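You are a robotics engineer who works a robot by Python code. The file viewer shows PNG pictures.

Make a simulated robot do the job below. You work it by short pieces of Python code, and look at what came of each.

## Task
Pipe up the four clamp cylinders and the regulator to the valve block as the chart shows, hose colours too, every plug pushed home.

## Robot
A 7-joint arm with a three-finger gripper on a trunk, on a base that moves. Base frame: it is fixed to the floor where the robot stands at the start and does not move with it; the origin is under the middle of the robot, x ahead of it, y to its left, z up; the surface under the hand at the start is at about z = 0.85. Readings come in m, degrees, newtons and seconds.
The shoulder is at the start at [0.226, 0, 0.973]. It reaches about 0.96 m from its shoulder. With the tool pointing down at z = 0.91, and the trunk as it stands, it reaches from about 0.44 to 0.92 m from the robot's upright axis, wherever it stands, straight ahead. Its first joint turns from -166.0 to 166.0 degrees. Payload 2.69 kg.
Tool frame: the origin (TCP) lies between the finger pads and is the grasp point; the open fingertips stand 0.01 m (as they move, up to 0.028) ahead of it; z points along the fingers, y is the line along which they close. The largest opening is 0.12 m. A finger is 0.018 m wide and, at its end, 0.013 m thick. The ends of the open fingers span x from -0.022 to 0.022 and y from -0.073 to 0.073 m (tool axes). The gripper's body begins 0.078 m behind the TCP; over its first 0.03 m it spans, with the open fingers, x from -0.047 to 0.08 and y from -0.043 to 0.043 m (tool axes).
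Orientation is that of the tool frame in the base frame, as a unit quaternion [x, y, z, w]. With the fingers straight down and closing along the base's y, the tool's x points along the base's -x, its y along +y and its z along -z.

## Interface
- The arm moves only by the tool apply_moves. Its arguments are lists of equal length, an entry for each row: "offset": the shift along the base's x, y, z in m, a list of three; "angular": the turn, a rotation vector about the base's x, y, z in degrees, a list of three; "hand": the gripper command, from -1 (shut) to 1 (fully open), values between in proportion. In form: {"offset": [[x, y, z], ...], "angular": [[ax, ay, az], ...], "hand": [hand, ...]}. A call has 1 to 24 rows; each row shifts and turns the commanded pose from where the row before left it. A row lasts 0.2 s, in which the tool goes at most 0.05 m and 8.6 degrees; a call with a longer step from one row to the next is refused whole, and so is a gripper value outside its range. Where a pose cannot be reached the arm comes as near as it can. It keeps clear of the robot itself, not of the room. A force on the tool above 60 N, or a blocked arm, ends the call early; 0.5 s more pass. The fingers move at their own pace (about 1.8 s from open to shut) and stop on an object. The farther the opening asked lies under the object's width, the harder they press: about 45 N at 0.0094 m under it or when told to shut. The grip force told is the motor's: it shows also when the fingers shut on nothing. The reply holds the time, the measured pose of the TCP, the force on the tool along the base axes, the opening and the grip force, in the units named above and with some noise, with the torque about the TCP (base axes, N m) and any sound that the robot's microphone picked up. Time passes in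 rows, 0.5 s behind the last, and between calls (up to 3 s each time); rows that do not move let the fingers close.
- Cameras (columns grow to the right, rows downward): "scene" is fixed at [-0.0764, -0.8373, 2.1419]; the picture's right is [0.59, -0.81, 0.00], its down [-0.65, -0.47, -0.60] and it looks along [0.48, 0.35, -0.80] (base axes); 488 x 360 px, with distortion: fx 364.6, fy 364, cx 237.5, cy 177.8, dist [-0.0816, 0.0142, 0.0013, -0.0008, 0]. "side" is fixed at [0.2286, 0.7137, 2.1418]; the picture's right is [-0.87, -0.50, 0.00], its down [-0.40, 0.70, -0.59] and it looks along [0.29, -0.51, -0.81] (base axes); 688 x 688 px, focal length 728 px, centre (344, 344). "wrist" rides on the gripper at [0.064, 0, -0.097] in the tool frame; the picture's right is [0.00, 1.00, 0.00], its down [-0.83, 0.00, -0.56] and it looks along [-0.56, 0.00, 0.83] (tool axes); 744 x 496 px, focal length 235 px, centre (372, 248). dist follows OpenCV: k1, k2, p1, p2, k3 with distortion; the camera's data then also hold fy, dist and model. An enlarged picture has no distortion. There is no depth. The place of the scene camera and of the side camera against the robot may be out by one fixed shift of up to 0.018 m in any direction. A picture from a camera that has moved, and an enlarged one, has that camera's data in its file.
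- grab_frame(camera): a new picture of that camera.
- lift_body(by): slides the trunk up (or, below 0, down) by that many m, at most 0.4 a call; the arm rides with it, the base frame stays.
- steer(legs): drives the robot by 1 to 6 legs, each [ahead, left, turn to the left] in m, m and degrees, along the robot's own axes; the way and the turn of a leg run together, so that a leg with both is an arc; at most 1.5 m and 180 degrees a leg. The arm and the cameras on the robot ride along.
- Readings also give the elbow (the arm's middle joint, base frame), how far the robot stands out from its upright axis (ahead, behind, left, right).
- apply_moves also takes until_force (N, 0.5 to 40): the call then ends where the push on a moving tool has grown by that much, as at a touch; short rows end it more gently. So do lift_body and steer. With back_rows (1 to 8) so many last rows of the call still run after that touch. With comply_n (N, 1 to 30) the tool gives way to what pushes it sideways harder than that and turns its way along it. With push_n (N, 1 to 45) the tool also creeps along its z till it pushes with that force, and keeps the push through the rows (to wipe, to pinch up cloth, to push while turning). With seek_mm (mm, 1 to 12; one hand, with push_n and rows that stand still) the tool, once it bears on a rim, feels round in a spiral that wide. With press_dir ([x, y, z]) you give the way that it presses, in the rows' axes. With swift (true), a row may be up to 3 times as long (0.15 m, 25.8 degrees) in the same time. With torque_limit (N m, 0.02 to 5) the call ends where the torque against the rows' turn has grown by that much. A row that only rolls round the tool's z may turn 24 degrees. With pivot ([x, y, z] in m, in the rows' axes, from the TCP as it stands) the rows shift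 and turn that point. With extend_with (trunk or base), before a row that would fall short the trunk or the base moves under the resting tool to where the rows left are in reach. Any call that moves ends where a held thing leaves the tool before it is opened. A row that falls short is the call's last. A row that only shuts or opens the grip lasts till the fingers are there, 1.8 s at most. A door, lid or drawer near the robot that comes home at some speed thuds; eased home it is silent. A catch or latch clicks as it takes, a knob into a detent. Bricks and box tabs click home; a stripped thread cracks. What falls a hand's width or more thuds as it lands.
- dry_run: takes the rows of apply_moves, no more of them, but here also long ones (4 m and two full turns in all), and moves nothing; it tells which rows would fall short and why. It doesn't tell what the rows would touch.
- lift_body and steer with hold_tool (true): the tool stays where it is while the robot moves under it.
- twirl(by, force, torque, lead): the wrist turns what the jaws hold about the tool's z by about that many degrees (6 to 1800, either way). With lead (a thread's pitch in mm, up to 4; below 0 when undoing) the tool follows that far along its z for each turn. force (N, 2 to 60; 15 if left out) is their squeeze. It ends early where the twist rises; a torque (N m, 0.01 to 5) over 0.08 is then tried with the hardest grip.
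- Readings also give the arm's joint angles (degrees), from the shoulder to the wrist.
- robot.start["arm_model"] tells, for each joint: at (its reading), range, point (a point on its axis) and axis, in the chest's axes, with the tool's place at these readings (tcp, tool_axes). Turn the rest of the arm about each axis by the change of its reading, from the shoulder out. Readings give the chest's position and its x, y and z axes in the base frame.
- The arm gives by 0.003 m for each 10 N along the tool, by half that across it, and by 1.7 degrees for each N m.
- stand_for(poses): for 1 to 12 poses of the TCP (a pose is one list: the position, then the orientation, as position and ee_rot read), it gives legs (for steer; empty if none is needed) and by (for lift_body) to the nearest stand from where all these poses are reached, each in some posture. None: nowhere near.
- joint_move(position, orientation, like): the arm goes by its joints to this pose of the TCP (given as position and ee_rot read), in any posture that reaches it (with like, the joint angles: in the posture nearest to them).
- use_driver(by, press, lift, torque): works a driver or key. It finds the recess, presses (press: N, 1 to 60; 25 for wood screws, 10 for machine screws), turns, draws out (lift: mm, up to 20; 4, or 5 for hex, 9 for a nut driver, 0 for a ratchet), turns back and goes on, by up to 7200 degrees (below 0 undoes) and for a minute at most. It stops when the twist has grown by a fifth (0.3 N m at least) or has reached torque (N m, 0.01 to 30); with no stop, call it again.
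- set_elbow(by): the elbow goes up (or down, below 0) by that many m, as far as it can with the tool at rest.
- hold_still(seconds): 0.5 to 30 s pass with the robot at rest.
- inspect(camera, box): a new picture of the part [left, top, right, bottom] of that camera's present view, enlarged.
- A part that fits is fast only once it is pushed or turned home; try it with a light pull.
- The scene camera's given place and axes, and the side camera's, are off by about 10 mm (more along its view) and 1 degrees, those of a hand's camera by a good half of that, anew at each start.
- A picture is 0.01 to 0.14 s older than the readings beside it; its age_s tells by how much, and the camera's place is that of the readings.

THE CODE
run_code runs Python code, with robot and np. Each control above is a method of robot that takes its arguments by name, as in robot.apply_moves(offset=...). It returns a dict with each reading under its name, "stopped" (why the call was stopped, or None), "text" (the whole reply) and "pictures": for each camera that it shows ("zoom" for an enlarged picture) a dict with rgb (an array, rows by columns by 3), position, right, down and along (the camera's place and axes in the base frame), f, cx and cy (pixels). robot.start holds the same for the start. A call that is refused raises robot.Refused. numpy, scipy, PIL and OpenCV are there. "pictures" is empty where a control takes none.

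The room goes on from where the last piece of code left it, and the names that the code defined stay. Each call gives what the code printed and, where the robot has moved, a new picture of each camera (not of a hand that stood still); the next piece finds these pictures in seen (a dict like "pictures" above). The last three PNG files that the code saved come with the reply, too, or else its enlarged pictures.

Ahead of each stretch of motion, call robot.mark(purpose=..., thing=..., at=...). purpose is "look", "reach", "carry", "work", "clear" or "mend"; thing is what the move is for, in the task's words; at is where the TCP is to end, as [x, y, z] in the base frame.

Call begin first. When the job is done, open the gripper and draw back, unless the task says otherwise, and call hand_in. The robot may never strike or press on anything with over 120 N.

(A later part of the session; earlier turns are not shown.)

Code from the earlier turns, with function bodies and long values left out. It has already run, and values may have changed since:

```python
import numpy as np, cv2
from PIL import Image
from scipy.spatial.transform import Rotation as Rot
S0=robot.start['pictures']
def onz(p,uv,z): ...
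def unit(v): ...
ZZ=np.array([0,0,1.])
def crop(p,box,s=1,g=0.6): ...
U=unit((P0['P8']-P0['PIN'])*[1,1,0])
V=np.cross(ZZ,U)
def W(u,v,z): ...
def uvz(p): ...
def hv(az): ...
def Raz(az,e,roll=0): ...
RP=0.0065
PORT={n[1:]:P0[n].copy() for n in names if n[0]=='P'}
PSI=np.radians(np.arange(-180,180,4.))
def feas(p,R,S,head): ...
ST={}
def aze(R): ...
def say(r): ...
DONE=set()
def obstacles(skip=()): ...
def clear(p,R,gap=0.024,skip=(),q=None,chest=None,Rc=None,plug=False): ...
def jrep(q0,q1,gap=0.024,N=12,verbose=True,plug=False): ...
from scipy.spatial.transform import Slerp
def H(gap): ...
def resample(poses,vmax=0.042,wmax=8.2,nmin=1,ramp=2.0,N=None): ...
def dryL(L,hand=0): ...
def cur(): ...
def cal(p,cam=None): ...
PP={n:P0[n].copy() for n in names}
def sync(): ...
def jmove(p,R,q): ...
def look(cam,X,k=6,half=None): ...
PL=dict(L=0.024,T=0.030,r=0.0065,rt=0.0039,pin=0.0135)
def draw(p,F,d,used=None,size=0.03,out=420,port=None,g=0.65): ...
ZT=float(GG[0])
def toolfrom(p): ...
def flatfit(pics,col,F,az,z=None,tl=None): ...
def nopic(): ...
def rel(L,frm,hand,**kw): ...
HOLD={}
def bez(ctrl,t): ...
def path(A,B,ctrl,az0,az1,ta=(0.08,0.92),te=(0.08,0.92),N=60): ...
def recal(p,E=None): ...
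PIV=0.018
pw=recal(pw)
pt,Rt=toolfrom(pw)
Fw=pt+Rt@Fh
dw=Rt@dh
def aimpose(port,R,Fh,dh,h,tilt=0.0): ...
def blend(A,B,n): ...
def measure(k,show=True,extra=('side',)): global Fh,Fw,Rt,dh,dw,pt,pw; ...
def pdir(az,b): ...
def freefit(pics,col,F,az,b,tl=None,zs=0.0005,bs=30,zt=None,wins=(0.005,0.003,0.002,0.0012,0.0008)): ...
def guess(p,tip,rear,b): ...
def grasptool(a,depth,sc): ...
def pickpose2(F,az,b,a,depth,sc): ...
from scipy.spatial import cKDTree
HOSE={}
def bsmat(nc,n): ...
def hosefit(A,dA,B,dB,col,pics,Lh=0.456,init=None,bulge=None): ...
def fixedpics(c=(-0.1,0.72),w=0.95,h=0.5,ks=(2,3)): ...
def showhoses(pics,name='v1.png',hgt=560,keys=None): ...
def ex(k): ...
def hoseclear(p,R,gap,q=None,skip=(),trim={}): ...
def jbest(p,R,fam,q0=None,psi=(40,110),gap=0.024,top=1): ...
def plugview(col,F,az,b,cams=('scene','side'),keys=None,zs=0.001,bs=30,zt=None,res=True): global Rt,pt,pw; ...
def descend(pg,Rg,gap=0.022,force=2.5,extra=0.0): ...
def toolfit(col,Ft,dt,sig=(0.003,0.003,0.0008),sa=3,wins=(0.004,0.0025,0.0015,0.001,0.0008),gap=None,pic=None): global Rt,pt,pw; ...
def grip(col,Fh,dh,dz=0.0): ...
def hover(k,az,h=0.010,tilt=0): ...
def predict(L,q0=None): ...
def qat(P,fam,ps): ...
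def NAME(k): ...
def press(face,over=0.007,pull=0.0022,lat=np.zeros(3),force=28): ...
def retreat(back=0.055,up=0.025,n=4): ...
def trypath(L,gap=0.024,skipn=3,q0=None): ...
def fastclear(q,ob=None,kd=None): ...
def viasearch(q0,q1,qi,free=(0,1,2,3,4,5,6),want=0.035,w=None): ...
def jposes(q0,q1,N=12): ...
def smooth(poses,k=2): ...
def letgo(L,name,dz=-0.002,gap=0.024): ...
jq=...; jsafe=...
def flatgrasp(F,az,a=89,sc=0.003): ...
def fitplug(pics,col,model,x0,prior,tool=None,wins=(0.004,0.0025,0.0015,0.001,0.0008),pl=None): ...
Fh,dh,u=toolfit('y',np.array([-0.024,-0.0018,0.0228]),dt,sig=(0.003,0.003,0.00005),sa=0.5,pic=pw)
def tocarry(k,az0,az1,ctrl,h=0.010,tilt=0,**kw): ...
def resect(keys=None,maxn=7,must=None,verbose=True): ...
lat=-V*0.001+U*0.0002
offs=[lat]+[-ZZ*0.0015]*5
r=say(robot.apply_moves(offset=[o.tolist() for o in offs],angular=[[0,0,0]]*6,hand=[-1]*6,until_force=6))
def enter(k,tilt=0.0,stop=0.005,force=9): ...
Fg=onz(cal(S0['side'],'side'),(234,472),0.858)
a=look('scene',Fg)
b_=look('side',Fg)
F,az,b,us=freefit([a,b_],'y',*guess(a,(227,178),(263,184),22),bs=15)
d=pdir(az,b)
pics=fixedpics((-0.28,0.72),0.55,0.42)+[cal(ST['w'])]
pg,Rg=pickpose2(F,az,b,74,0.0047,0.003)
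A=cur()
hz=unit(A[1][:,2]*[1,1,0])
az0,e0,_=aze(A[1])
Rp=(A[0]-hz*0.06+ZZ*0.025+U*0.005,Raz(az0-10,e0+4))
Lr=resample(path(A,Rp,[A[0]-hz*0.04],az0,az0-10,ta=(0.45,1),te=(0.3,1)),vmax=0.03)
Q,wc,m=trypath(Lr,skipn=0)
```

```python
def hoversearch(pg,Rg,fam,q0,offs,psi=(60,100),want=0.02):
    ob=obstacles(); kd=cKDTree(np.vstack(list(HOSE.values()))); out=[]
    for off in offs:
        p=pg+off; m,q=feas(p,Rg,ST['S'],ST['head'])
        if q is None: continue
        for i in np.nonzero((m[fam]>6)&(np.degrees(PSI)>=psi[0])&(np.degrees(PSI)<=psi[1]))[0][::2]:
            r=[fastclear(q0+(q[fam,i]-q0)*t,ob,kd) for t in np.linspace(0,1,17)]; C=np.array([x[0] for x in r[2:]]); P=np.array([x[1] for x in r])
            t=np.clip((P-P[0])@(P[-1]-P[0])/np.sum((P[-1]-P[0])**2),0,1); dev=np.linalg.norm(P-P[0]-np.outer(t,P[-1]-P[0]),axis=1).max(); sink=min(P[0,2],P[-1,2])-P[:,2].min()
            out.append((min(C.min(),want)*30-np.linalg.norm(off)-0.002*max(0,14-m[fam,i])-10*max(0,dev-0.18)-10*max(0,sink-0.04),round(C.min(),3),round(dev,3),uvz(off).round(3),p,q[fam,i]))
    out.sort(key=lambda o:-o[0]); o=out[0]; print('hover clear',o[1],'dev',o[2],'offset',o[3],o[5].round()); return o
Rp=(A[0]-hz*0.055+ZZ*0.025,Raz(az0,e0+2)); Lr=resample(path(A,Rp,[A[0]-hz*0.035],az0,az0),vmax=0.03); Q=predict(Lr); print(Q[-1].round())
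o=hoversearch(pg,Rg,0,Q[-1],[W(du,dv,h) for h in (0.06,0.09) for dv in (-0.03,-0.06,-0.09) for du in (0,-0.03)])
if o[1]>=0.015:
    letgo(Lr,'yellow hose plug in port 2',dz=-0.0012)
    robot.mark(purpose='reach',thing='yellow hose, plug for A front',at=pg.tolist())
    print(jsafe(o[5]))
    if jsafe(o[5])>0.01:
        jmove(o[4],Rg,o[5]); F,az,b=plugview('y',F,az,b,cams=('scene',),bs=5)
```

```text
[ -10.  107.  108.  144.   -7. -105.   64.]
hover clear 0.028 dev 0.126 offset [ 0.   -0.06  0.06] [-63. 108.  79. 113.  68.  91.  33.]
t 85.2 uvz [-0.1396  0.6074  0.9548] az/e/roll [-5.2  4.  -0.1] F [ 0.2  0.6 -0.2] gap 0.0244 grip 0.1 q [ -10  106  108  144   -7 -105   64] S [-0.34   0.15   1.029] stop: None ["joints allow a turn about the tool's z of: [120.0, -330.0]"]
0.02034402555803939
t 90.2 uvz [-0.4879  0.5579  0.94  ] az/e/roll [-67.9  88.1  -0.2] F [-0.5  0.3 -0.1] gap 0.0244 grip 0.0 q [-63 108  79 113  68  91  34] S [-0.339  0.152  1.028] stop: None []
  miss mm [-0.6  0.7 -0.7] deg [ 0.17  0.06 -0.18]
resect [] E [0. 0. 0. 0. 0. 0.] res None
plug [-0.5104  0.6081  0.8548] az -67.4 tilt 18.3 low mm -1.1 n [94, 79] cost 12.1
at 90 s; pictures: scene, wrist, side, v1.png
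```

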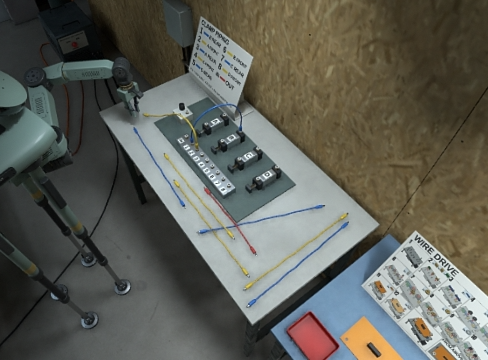

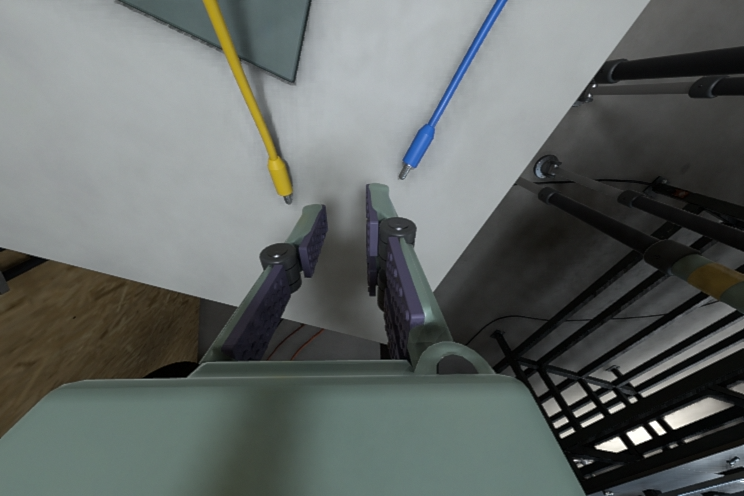

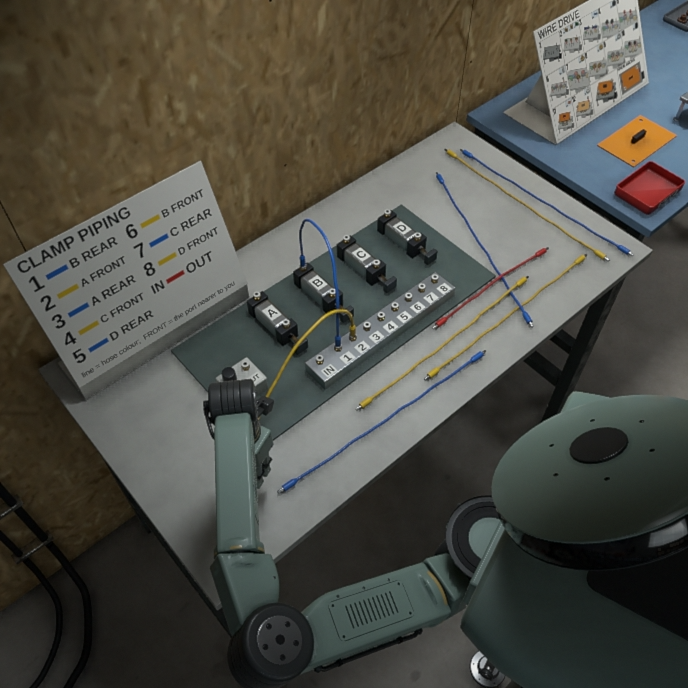

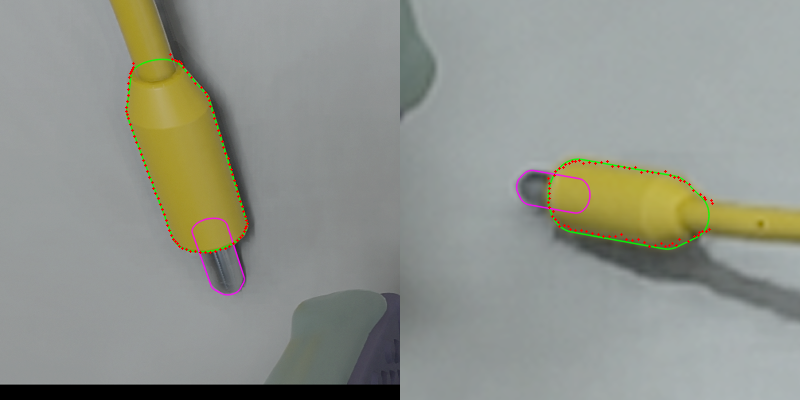

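```python
def approach(pg,Rg,gap=0.023,clr=0.03):
    ax_=-Rg[:,2]; h0=(pt-pg)@ax_; sl=Slerp([0,1],Rot.from_matrix([Rt,Rg]))
    P=[(bez([pt,pg+ax_*h0,pg+ax_*h0,pg],t),sl(min(1,t*1.6)).as_matrix()) for t in np.linspace(0,1,30)]
    L=resample(P,vmax=0.016,wmax=6,ramp=2.5); return rel(L,(pt,Rt),H(gap))
def ready(col,Ft,dt,sz=0.0007,sa=2):
    global Fh,dh
    Fh,dh,u=toolfit(col,Ft,dt,sig=(0.003,0.003,sz),sa=sa); print('wanted',(Ft*1000).round(1))
    Image.fromarray(draw(pw,pt+Rt@Fh,Rt@dh,u,out=360)).save('v1.png')
def grip(col,Fh,dh,shift=np.zeros(3)):
    """shift: move of the hand, in tool axes, made while closing"""
    r=say(robot.apply_moves(offset=[(Rt@shift).tolist(),[0,0,0],[0,0,0]],angular=[[0,0,0]]*3,hand=[H(0.018),-1,-1])); sync()
    G=Fh-shift-dh*PIV; G[1]=0.0; d=unit(dh*[1,0,1])
    F2,d2,u=toolfit(col,G+d*PIV,d,sig=(0.0008,0.0008,0.0002),sa=1.0,wins=(0.002,0.0015,0.001,0.0008),gap=0.0131)
    HOLD.update(F=F2,d=d2,col=col,ref=pw); Image.fromarray(draw(pw,pt+Rt@F2,Rt@d2,u,out=360)).save('v1.png'); return r
GT=(74,0.0047,0.003); pg,Rg=pickpose2(F,az,b,*GT); Ft,dt=grasptool(*GT); print(clear(pg,Rg,0.022)['fing'])
approach(pg,Rg); ready('y',Ft,dt)
```

```text
(2, 'table')
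t 92.6 uvz [-0.4879  0.6167  0.8793] az/e/roll [-67.5  87.8  -0.2] F [-0.2 -0.1  0.5] gap 0.0232 grip 0.1 q [-54 104  88 105  75  87  35] S [-0.339  0.152  1.028] stop: None ["joints allow a turn about the tool's z of: [140.0, -210.0]"]
in tool mm [-25.2  -0.4  23.7] pitch 15.8 yaw -0.1 n 78 cost 6.6
wanted [-24.9   0.   24.1]
at 93 s; pictures: scene, wrist, side, v1.png
```

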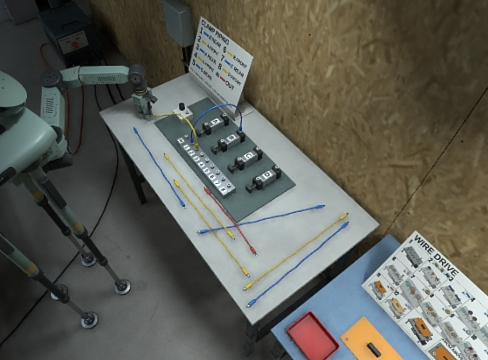

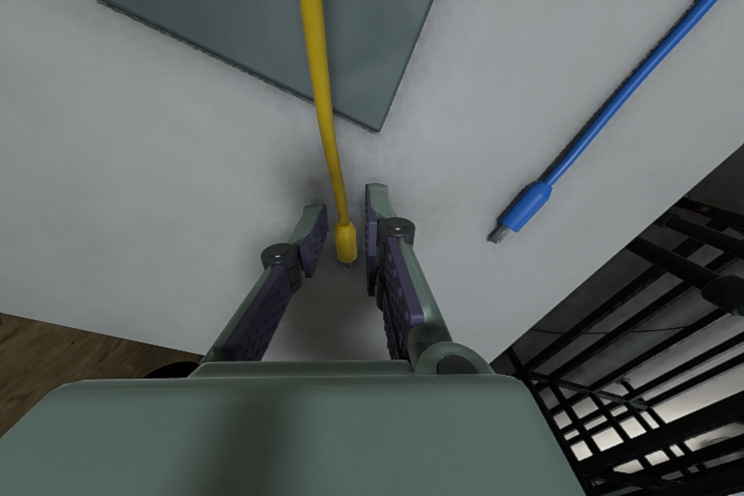

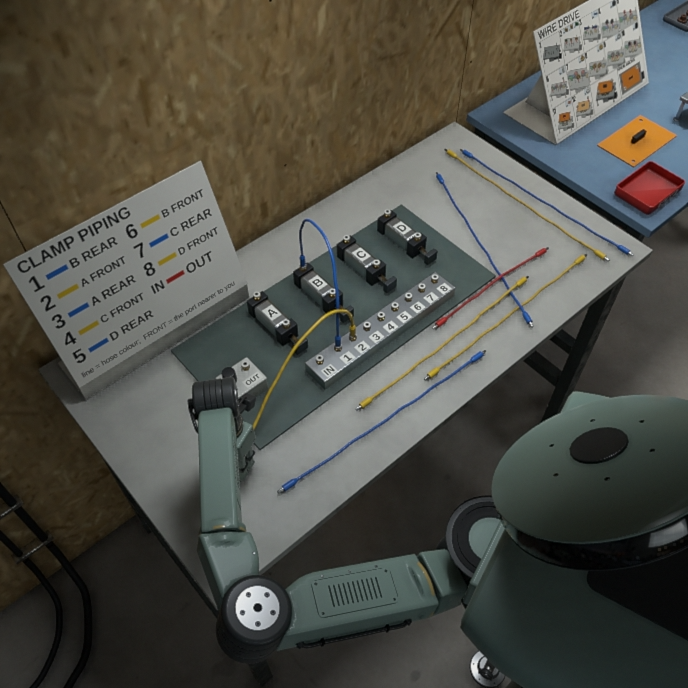

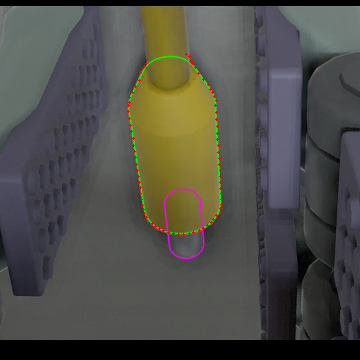

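```python
grip('y',Fh,dh)
az0=aze(ST['R'])[0]
for az1 in (-50,-62,-72):
    A,B,L,wc=tocarry('AF',az0,az1,lambda a,b:[a+ZZ*0.12,W(-0.37,0.74,1.03),b+ZZ*0.06],te=(0.08,0.88))
    Q=predict(L+[(B[0]-ZZ*0.0235,B[1])]); c=clear(B[0]-ZZ*0.0235,B[1],0.013,['AF'],Q[-1]); print('   ',az1,{k:v for k,v in c.items() if v[0]<45}, [hoseclear(p,R,0.013,q,skip=['2']) for (p,R),q in list(zip(L,Q))[-1:]])
```

```text
t 93.8 uvz [-0.4878  0.6167  0.8798] az/e/roll [-67.5  87.8  -0.2] F [ 0.1 -0.3 -0.2] gap 0.0128 grip 45.2 q [-54 104  88 105  75  87  35] S [-0.339  0.152  1.028] stop: None ['mean force: [-0.28, 0.12, -0.08]', "joints allow a turn about the tool's z of: [140.0, -210.0]"]
in tool mm [-24.9  -0.1  23.8] pitch 15.8 yaw -0.7 n 43 cost 4.6
rows 14 end q [-42.  80.  81. 105.  84.  28.  13.] worst (11, 'body', '2', 11) margin 18 elbow [-0.629  0.359  0.968]
pin clear mm 20
    -50 {'fing': (15, 'blk1'), 'body': (32, 'pOUT'), 'box': (27, 'blk17')} [(87, 'fing', '1')]
rows 13 end q [-37.  73.  73.  95.  66.  44.  39.] worst (27, 'fing', '2', 2) margin 18 elbow [-0.605  0.377  0.932]
pin clear mm 20
    -62 {'fing': (15, 'blk1'), 'body': (26, 'knob'), 'box': (15, 'pOUT'), 'neck': (31, 'knob'), 'elb': (16, 'table')} [(90, 'fing', '1')]
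rows 13 end q [-32.  72.  68.  85.  56.  56.  53.] worst (27, 'fing', '2', 2) margin 18 elbow [-0.584  0.399  0.93 ]
pin clear mm 20
    -72 {'fing': (15, 'blk1'), 'body': (27, 'knob'), 'box': (8, 'knob'), 'neck': (22, 'knob'), 'elb': (8, 'table')} [(94, 'fing', '1')]
at 94 s; pictures: scene, wrist, side, v1.png
```

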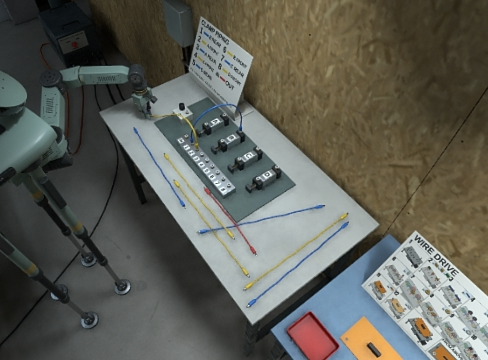

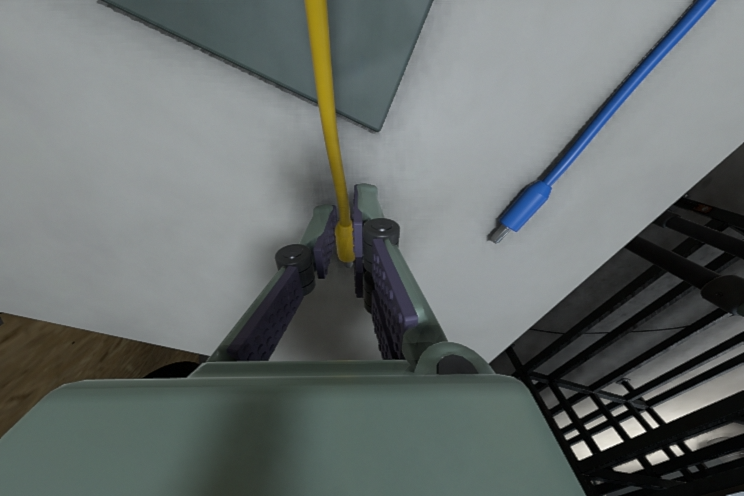

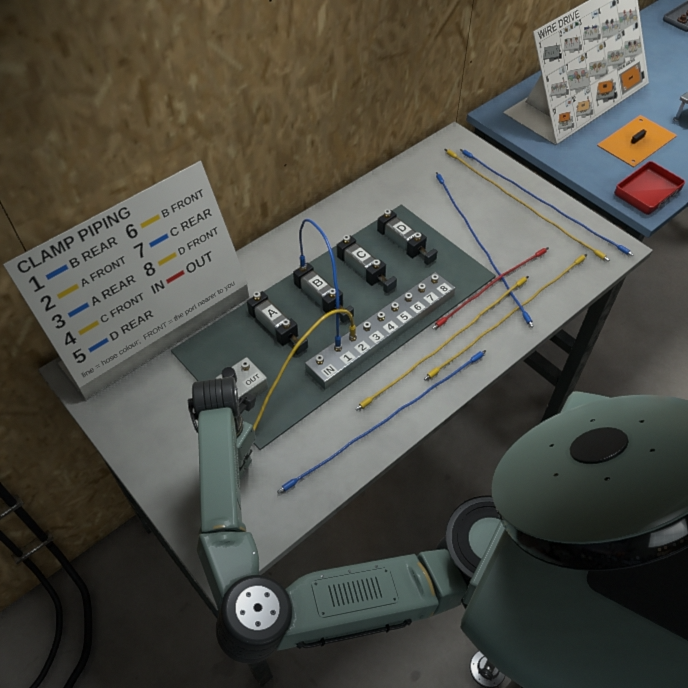

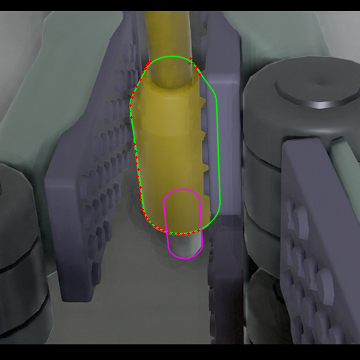

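```python
del HOSE['2']
A,B,L,wc=tocarry('AF',az0,-50,lambda a,b:[a+ZZ*0.12,W(-0.37,0.74,1.03),b+ZZ*0.06],te=(0.08,0.88))
tx=dryL(L); print(tx)
if wc[0]>10 and tx.startswith('every'):
    robot.mark(purpose='carry',thing='yellow hose plug to A front',at=(B[0]-ZZ*0.023).tolist())
    rel(L,A,-1); print(uvz(ST['r']['elbow']).round(3)); measure('AF',extra=('side','scene'))
```

```text
rows 14 end q [-42.  80.  81. 105.  84.  28.  13.] worst (53, 'fing', 'pAF', 11) margin 18 elbow [-0.629  0.359  0.968]
pin clear mm 20
every row is in reach
t 97.1 uvz [-0.2358  0.7859  0.9686] az/e/roll [-50.3  15.5   1.1] F [-0.4  0.3 -0.5] gap 0.0128 grip 45.2 q [-41  79  80 105  84  28  14] S [-0.339  0.151  1.028] stop: None ["joints allow a turn about the tool's z of: [160.0, -310.0]"]
[-0.629  0.358  0.964]
resect ['AF', 'AR', 'BF', '3', '4', '5', '6'] E [-1.4 -0.   0.7  0.5  1.1 -0.5] res 1.2
slip mm [0.19 0.31 0.05] pitch 27.8 yaw -1.7
tool [-0.2366  0.7854  0.9699] [-50.2  15.5   1.3] tip-port [ 4.3  5.8 10.9] face-port [ 2.2  3.9 23.8] dir [ 0.158  0.143 -0.977]
at 97 s; pictures: scene, wrist, side, v1.png
```

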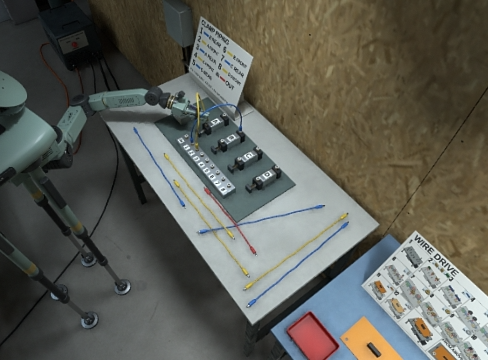

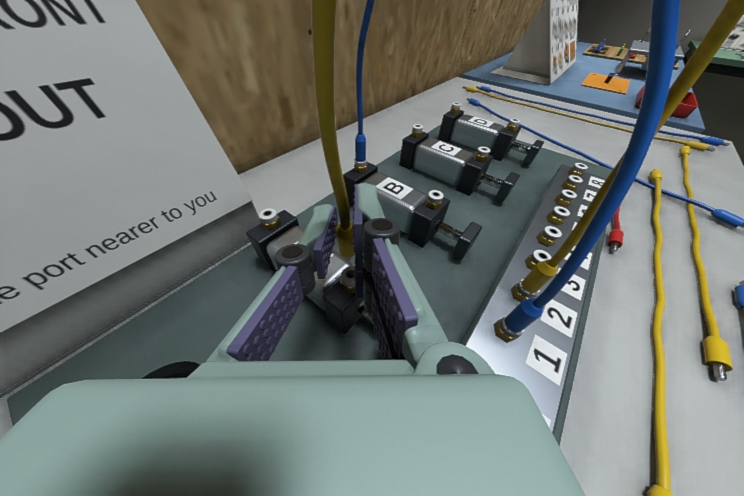

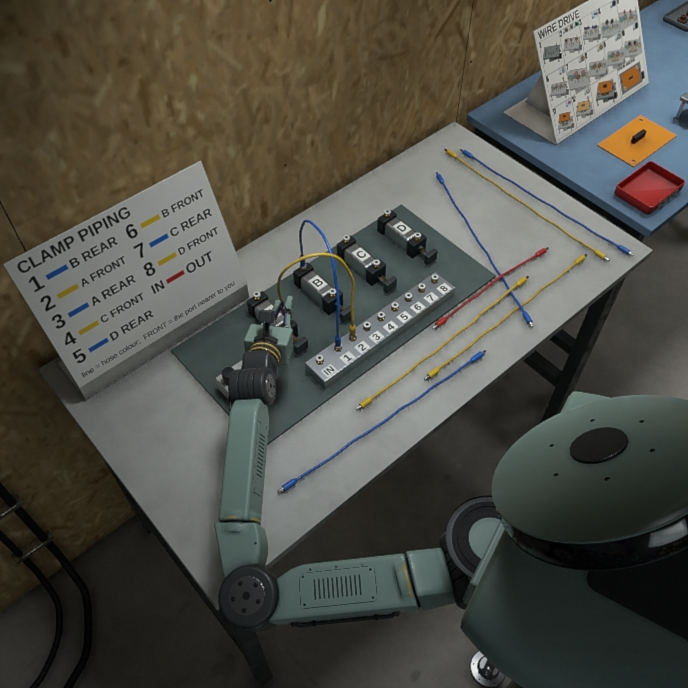

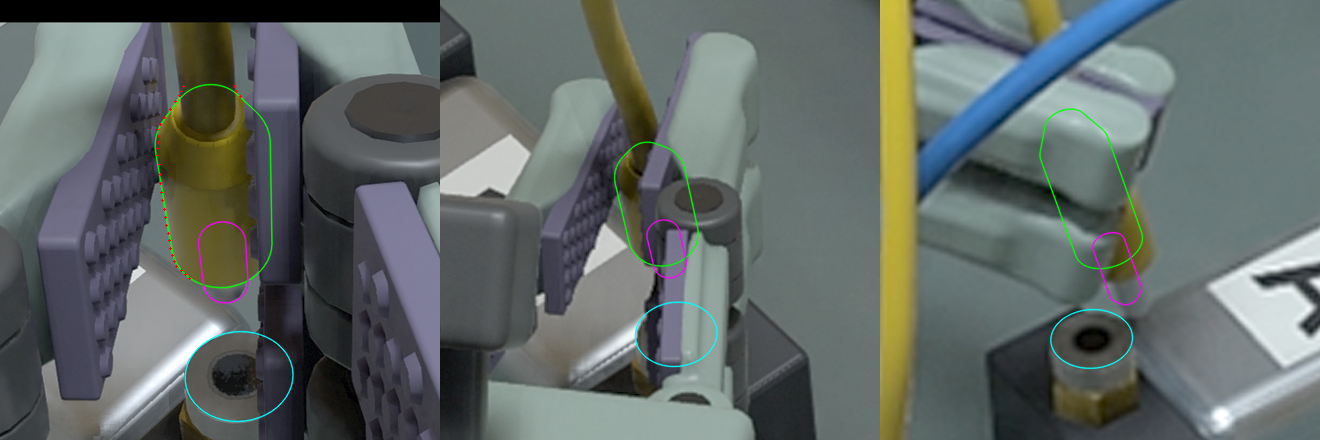

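```python
def fithold(pw,extra=(),verbose=True,slip=(0.0004,0.0003,0.0002)):
    pt,Rt=toolfrom(pw); G0=HOLD['F']-HOLD['d']*PIV; best_=None
    def mt(x):
        a=x[3]*20; b=x[4]*20; d=np.array([-np.cos(a)*np.cos(b),np.sin(b),np.sin(a)*np.cos(b)]); return G0+x[:3]+d*PIV,d
    def m(x): F,d=mt(x); return pt+Rt@F,Rt@d
    xr=np.r_[0,0,0,np.arcsin(HOLD['d'][2])/20,np.arcsin(HOLD['d'][1])/20]; x0=HOLD.get('x',xr)
    x,us,s=fitplug([pw]+list(extra),HOLD['col'],m,x0,lambda x:np.r_[x[:3]/slip,(x[3:]-xr[3:])*20/[0.25,0.03]],tool=(pt,Rt,0.0131),wins=(0.003,0.002,0.0015,0.001,0.0008))
    F,d=mt(x); HOLD['x']=x
    if verbose: print('slip mm',(x[:3]*1000).round(2),'pitch',np.degrees(x[3]*20).round(1),'yaw',np.degrees(x[4]*20).round(1),'n',[len(u) for u in us])
    return F,d,us
sc_p=look('scene',Fw)
Fh,dh,us=fithold(pw,[sc_p],slip=(0.001,0.0003,0.001)); Fw=pt+Rt@Fh; dw=Rt@dh; print((uvz(Fw+dw*PL['pin']-PORT['AF'])*1000).round(1))
Image.fromarray(np.hstack([draw(pw,Fw,dw,us[0],size=0.028,out=560,port=PORT['AF'],g=0.5),draw(sc_p,Fw,dw,us[1],size=0.028,out=560,port=PORT['AF'],g=0.5)])).save('v1.png')
```

```text
slip mm [-1.08  0.03  2.29] pitch 27.2 yaw -2.1 n [41, 27]
[5.2 7.1 9. ]
at 97 s; pictures: v1.png
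```

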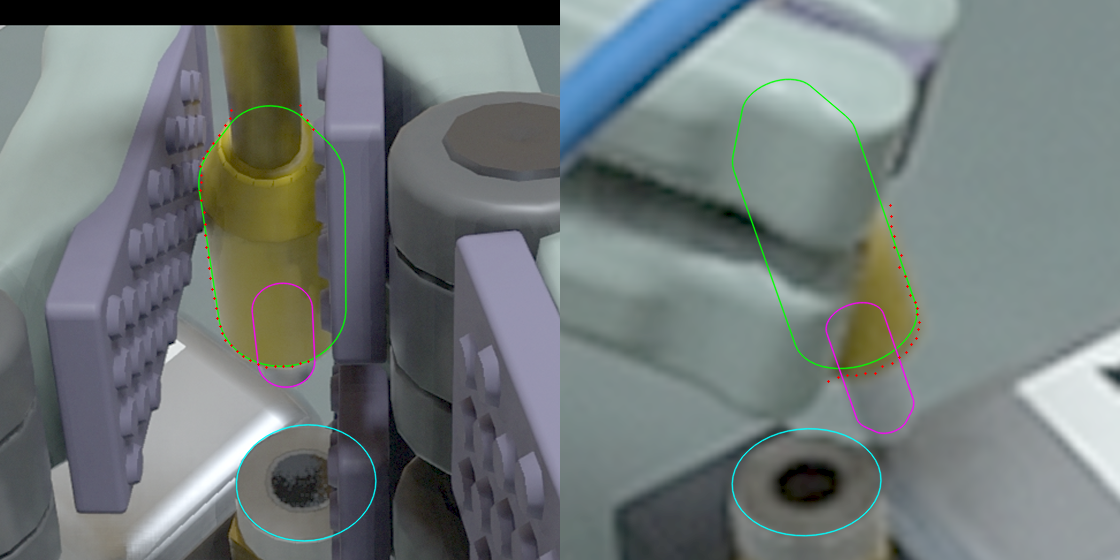

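```python
def measure(k,show=True,extra=('side',),use=(),slip=(0.0004,0.0003,0.0002)):
    global pw,pt,Rt,Fh,dh,Fw,dw
    resect(must=k); pt,Rt=toolfrom(cal(ST['w'])); pw=recal(look('wrist',pt+Rt@(HOLD['F']-HOLD['d']*0.005))); pt,Rt=toolfrom(pw)
    ps={c:look(c,pt+Rt@HOLD['F']) for c in extra}
    Fh,dh,us=fithold(pw,[ps[c] for c in use],slip=slip); Fw=pt+Rt@Fh; dw=Rt@dh; ud=dict(zip(use,us[1:]))
    print('tool',uvz(pt).round(4),np.round(aze(Rt),1),'tip-port',(uvz(Fw+dw*PL['pin']-PORT[k])*1000).round(1),'face-port',(uvz(Fw-PORT[k])*1000).round(1),'dir',uvz(dw).round(3))
    if show: Image.fromarray(np.hstack([draw(pw,Fw,dw,us[0],size=0.028,out=420,port=PORT[k],g=0.55)]+[draw(ps[c],Fw,dw,ud.get(c),size=0.03,out=420,port=PORT[k],g=0.55) for c in extra])).save('v1.png')
    else: nopic()
B=aimpose(PORT['AF'],Rt,Fh,dh,0.005); print(np.round(aze(B[1]),1))
rel(blend((pt,Rt),B,4),(pt,Rt),-1)
measure('AF',extra=('side','scene'),use=('scene',),slip=(0.001,0.0003,0.001))
```

```text
[-49.9  27.2   2.1]
t 98.1 uvz [-0.2328  0.783   0.9709] az/e/roll [-50.1  27.2   1.7] F [-0.4  0.1  0.2] gap 0.0128 grip 44.9 q [-39  88  81 102  82  37   8] S [-0.339  0.151  1.028] stop: None ["joints allow a turn about the tool's z of: [160.0, -260.0]"]
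resect ['AR', 'BF', '3', '4', '5', 'CF'] E [-0.5 -0.5 -1.1  1.3  0.9 -1.4] res 0.6
slip mm [-1.01  0.09  2.1 ] pitch 27.4 yaw -2.0 n [40, 17]
tool [-0.2346  0.7839  0.9706] [-50.   27.1   1.9] tip-port [ 0.4 -1.   5.8] face-port [ 0.3 -1.1 19. ] dir [ 0.004  0.005 -1.   ]
at 99 s; pictures: scene, wrist, side, v1.png
```

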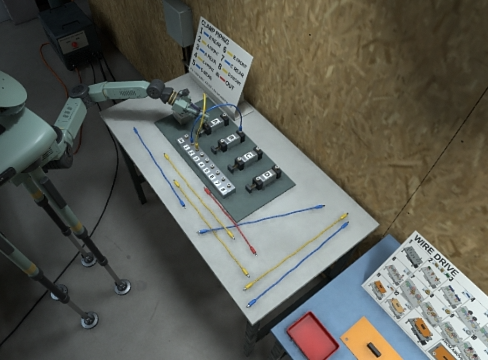

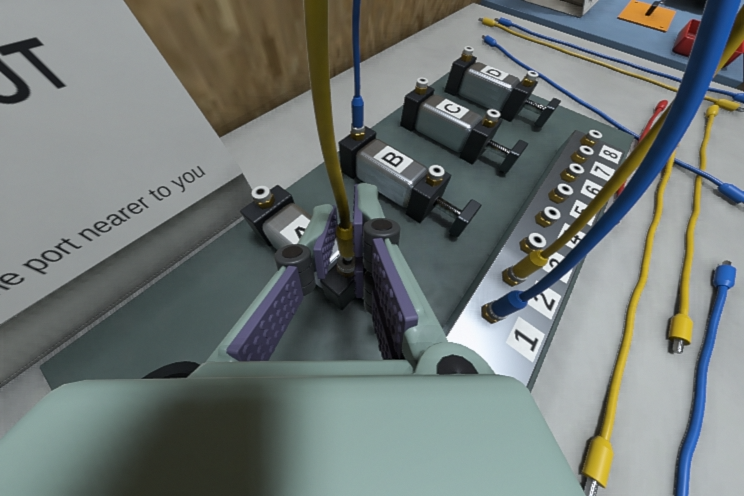

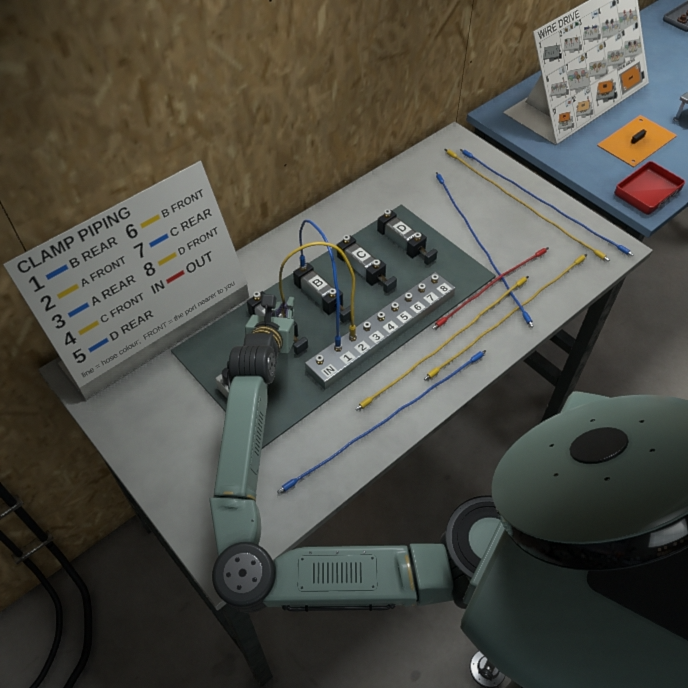

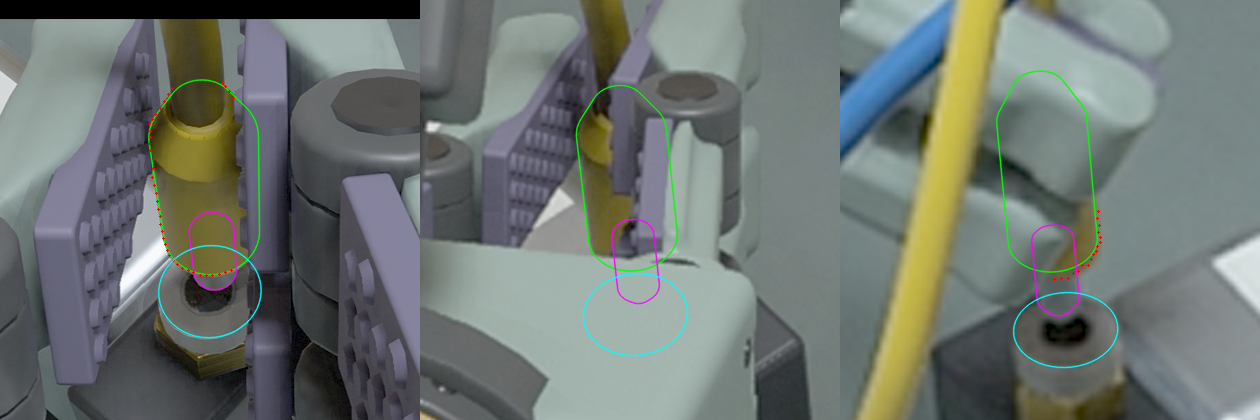

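```python
r=enter('AF')
if not r['stopped']: press(0.0055)
measure('AF',extra=('side','scene'),use=('scene',),slip=(0.001,0.0003,0.001))
```

```text
{}
t 100.9 uvz [-0.2344  0.7846  0.9586] az/e/roll [-49.8  27.1   1.5] F [0.1 3.8 4.7] gap 0.0128 grip 45.2 q [-39  87  82 102  83  36   8] S [-0.339  0.151  1.028] stop: None ["joints allow a turn about the tool's z of: [160.0, -260.0]"]
t 104.0 uvz [-0.2351  0.7852  0.9524] az/e/roll [-50.   27.3   1.8] F [-0.6  0.9 -0.5] gap 0.0128 grip 44.3 q [-39  86  82 102  83  36   8] S [-0.339  0.151  1.028] stop: None ['mean force: [0.99, -1.0, -0.15]', "joints allow a turn about the tool's z of: [160.0, -270.0]", 'heard: snap']
resect ['AR', 'BF', '3', '4', '5', 'CF'] E [ 0.5 -0.4  1.5  0.4  0.5 -1.8] res 0.3
slip mm [-0.47  0.23  1.45] pitch 27.3 yaw -2.9 n [39, 8]
tool [-0.2347  0.7849  0.9526] [-50.   27.4   2. ] tip-port [ -0.5  -0.2 -11.5] face-port [-0.3 -0.4  1.7] dir [-0.013  0.011 -1.   ]
at 104 s; pictures: scene, wrist, side, v1.png
```

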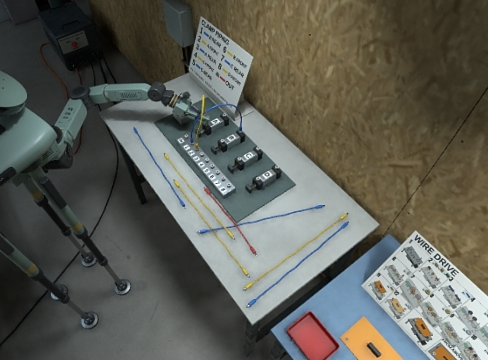

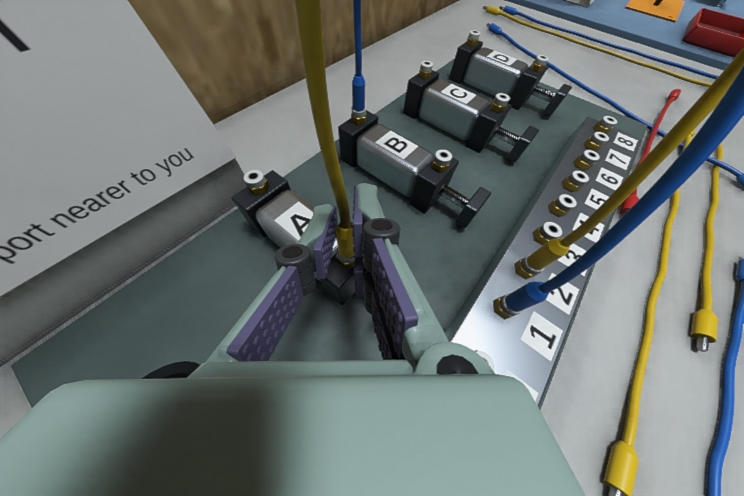

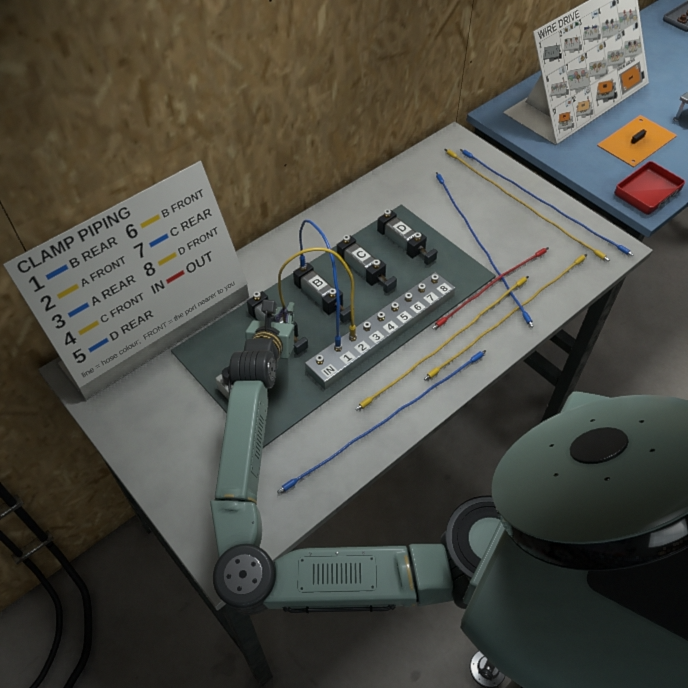

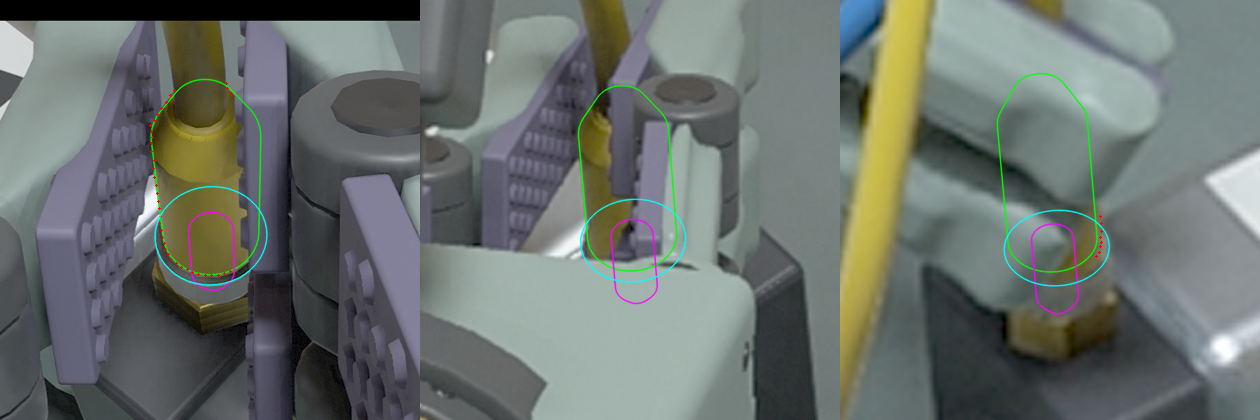

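```python
def tug(up):
    r=say(robot.apply_moves(offset=[[0,0,up],[0,0,0],[0,0,0],[0,0,0]],angular=[[0,0,0]]*4,hand=[-1]*4)); sync(); return r
tug(0.002); measure('AF',extra=('scene',),use=('scene',),slip=(0.001,0.0003,0.001))
```

```text
t 104.9 uvz [-0.2348  0.7855  0.9526] az/e/roll [-49.9  28.    2. ] F [-0.2 -1.7 -8.5] gap 0.0128 grip 44.7 q [-39  87  82 102  82  37   8] S [-0.339  0.152  1.028] stop: None ['mean force: [-0.43, 0.26, -6.01]', "joints allow a turn about the tool's z of: [160.0, -270.0]"]
resect ['AR', 'BF', '3', '4', '5', 'CF'] E [0.  0.3 0.7 0.7 1.1 0.2] res 0.4
slip mm [-0.45  0.19  1.17] pitch 28.1 yaw -2.6 n [39, 6]
tool [-0.2344  0.785   0.9529] [-49.9  28.    2.1] tip-port [ -0.3  -0.4 -11.2] face-port [-0.2 -0.5  2. ] dir [-0.005  0.008 -1.   ]
at 105 s; pictures: scene, wrist, side, v1.png
```

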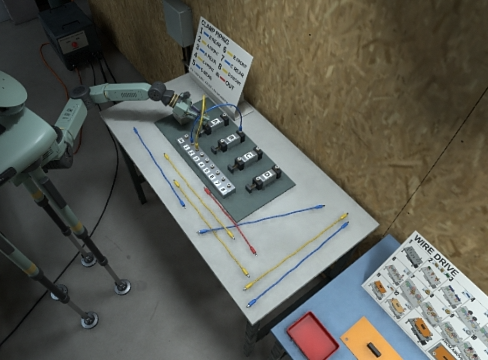

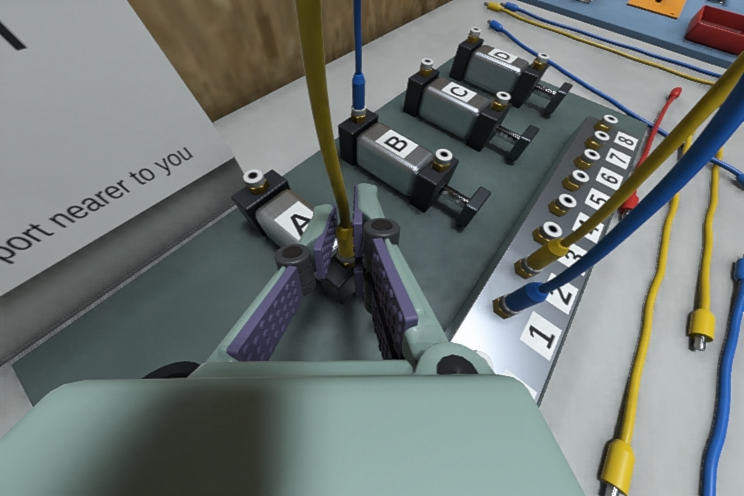

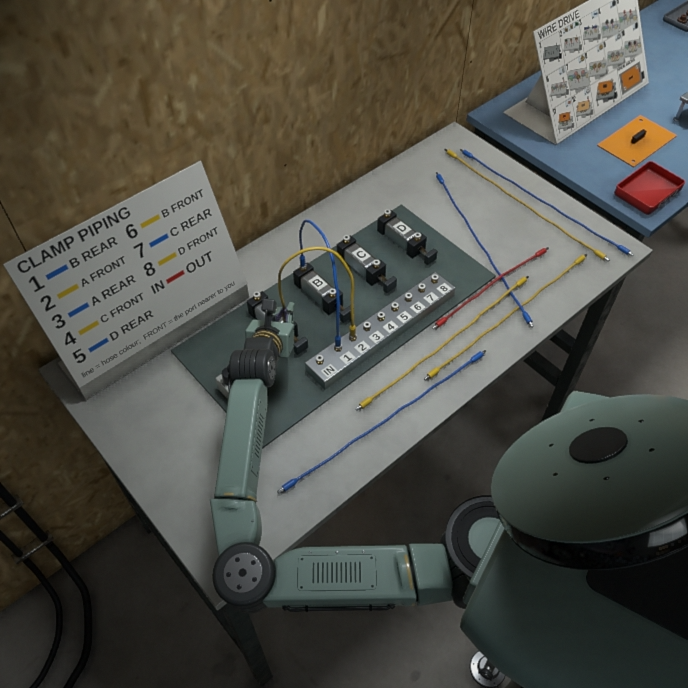

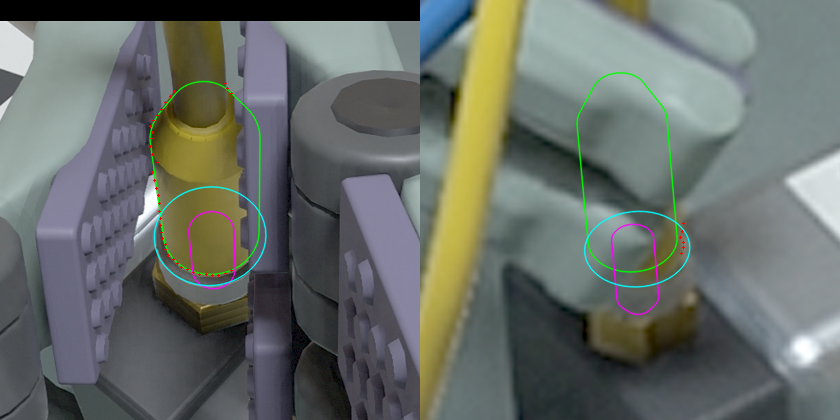

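```python
DONE.add('AF')
pics=fixedpics((-0.16,0.78),0.34,0.32)+[cal(ST['w'])]
HOSE['2']=hosefit(*ex('2'),*ex('AF'),'y',pics); HOSE['1']=hosefit(*ex('1'),*ex('BR'),'b',pics)
for k in '12': print(uvz(HOSE[k][::5]).round(3).tolist())
showhoses(pics,hgt=330)
Fb=np.r_[(PP['GB2R']-hv(87)*0.0145)[:2],ZT+RP]
sp=look('scene',Fb); sd=look('side',Fb); Fb,azb,us=flatfit([sp,sd],'b',Fb,87); print(uvz(Fb).round(4),azb)
pg,Rg,(Ft,dt)=flatgrasp(Fb,azb); ppre=pg+ZZ*0.045; qpre,m=qat((ppre,Rg),1,80); print(qpre.round(),m)
A=cur(); az0,e0,_=aze(A[1]); bk=-A[1][:,2]
Rp=(W(-0.31,0.66,1.0),Raz(-62,26)); Lr=resample(path(A,Rp,[A[0]+bk*0.08],az0,-62,ta=(0.4,1))); Q,wc,m=trypath(Lr,skipn=2); print(len(Lr),Q[-1].round(),wc,m)
qv,ln,c=viasearch(Q[-1],qpre,np.array([-45,95,84,135,-110,-25,20.]),free=(0,1,2,3,4,6),want=0.04); print(qv.round(),ln,c)
d1=jrep(Q[-1],qv,N=6); d2=jrep(qv,qpre,N=6,verbose=False)
```

```text
[[-0.173, 0.683, 0.933], [-0.168, 0.688, 0.983], [-0.157, 0.701, 1.031], [-0.142, 0.725, 1.073], [-0.126, 0.764, 1.1], [-0.112, 0.812, 1.106], [-0.102, 0.857, 1.086], [-0.095, 0.887, 1.046], [-0.092, 0.898, 0.996], [-0.093, 0.897, 0.946]]
[[-0.132, 0.683, 0.933], [-0.128, 0.689, 0.983], [-0.12, 0.699, 1.032], [-0.12, 0.716, 1.081], [-0.142, 0.742, 1.118], [-0.182, 0.769, 1.124], [-0.215, 0.789, 1.094], [-0.23, 0.793, 1.046], [-0.228, 0.791, 0.996], [-0.223, 0.794, 0.946]]
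[0.0651 0.4876 0.8559] 86.79635209472224
[  15.  107.   85.   99. -107.  -91.   -3.] 17.082707087752013
6 [-57.  80.  71. 115.  64.  53.  29.] (45, 'fing', 'pAF', 2) 32
[-26. 118.  89. 130. -69. -25.  12.] 0.609119928459422 0.0400847616419528
[-0.31  0.66  1.  ] z [ 0.79  0.42 -0.44] x [0.39 0.21 0.9 ] 0.0 fing (87, 'blk0')
[-0.214  0.625  1.057] z [ 0.94  0.26 -0.23] x [0.13 0.35 0.93] 0.066 fing (77, 'p1')
[-0.146  0.604  1.102] z [ 0.98  0.18 -0.06] x [-0.06  0.6   0.8 ] 0.117 fing (125, 'p1')
[-0.093  0.6    1.121] z [0.98 0.22 0.01] x [-0.19  0.83  0.52] 0.14 body (139, 'p1')
[-0.051  0.605  1.103] z [ 0.95  0.31 -0.05] x [-0.3   0.94  0.17] 0.126 body (123, 'p2')
[-0.024  0.601  1.049] z [ 0.88  0.4  -0.26] x [-0.44  0.88 -0.16] 0.078 cam (82, 'p2')
[-0.024  0.575  0.975] z [ 0.73  0.39 -0.55] x [-0.63  0.69 -0.35] 0.0 cam (71, 'p2')
dev 0.14 worst (71, 'cam', 'p2') zmin 0.975
dev 0.045 worst (36, 'fing', 'blk0') zmin 0.923
at 105 s; pictures: v1.png
```

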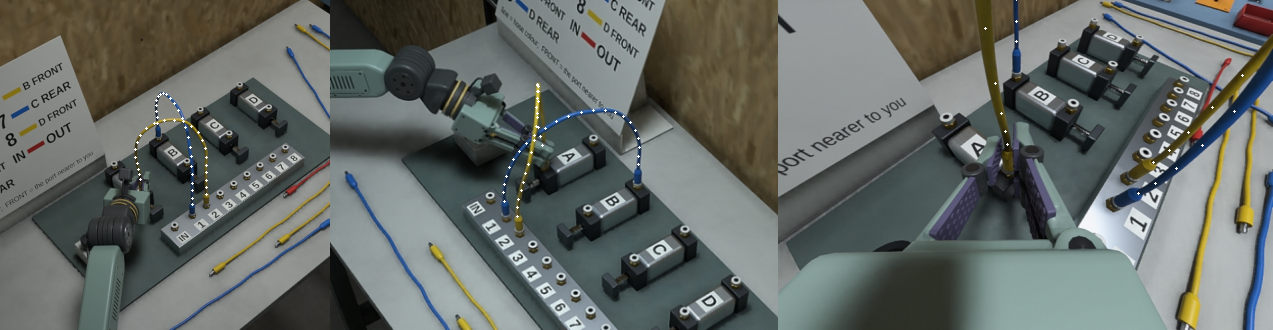

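```python
def transit(qv,ppre,Rg,qpre,thing,at):
    robot.mark(purpose='reach',thing=thing,at=list(map(float,at)))
    if qv is not None:
        c=jsafe(qv)
        if c<0.02: print('via unsafe',c); return False
        jq(qv)
    c=jsafe(qpre)
    if c<0.015: print('unsafe',c); return False
    jmove(ppre,Rg,qpre); return True
def flatpick(col,F,az,gap=0.022,a=89,side=0.0,zt=None):
    global pw,pt,Rt
    resect(maxn=5); pw=recal(look('wrist',F+hv(az)*0.008)); pt,Rt=toolfrom(pw)
    F,az,us=flatfit([pw],col,F,az,tl=(pt,Rt,ST['gap'])); print('plug',uvz(F).round(4),round(az,1),len(us[0]))
    if len(us[0])<50: Image.fromarray(draw(pw,F,-hv(az),us[0])).save('v1.png'); return None
    pg,Rg,(Ft,dt)=flatgrasp(F,az,a)
    r=descend(pg,Rg,gap,extra=0.0024)
    ready(col,Ft+[0,0,0.0002],dt,sz=0.00015,sa=0.6); return r
letgo(Lr,'yellow hose plug in A front',dz=-0.0025)
if transit(qv,ppre,Rg,qpre,'blue hose, plug for port 3',pg):
    flatpick('b',Fb,azb)
```

```text
t 107.2 uvz [-0.3087  0.6569  0.9979] az/e/roll [-61.8  25.3  -0.3] F [-0.2  0.2  0.3] gap 0.0238 grip 0.1 q [-58  79  72 116  65  52  28] S [-0.339  0.152  1.028] stop: None ["joints allow a turn about the tool's z of: [150.0, -260.0]"]
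t 110.8 uvz [-0.0236  0.5747  0.9751] az/e/roll [ 68.5 134.4  49.1] F [0.5 1.  0.2] gap 0.0238 grip 0.1 q [-26 116  89 130 -69 -26  14] S [-0.341  0.151  1.03 ] stop: None []
  miss mm [ 0.   0.3 -0. ] deg [-0.12 -0.22  0.09]
t 112.8 uvz [0.0395 0.4885 0.9229] az/e/roll [86.8 90.9 -0.1] F [-0.6  0.8 -0.1] gap 0.0238 grip 0.1 q [  15  107   85   99 -107  -91   -3] S [-0.341  0.15   1.029] stop: None []
  miss mm [-0.2 -0.6 -0.2] deg [-0.07  0.08 -0.01]
resect ['6', '7', '8', 'DF'] E [ 0.4  0.5  0.4  0.1 -0.5  0.2] res 0.2
plug [0.0648 0.4876 0.8559] 86.4 92
t 116.3 uvz [0.0393 0.4898 0.8788] az/e/roll [86.3 90.9 -0.1] F [-0.9 -0.8 -0.1] gap 0.0214 grip 0.2 q [  15  103   88  101 -103  -88   -4] S [-0.341  0.15   1.029] stop: stopped in row 15: the force on the tool changed by as much as was asked; the commanded pose now lies on the row's line, as far along as the tool got ["joints allow a turn about the tool's z of: [170.0, -170.0]", "stopped in row 15: the force on the tool changed by as much as was asked; the commanded pose now lies on the row's line, as far along as the tool got"]
in tool mm [-24.6  -0.1  22.8] pitch 0.9 yaw 0.1 n 87 cost 7.3
wanted [-25.    0.   22.8]
at 116 s; pictures: scene, wrist, side, v1.png
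```

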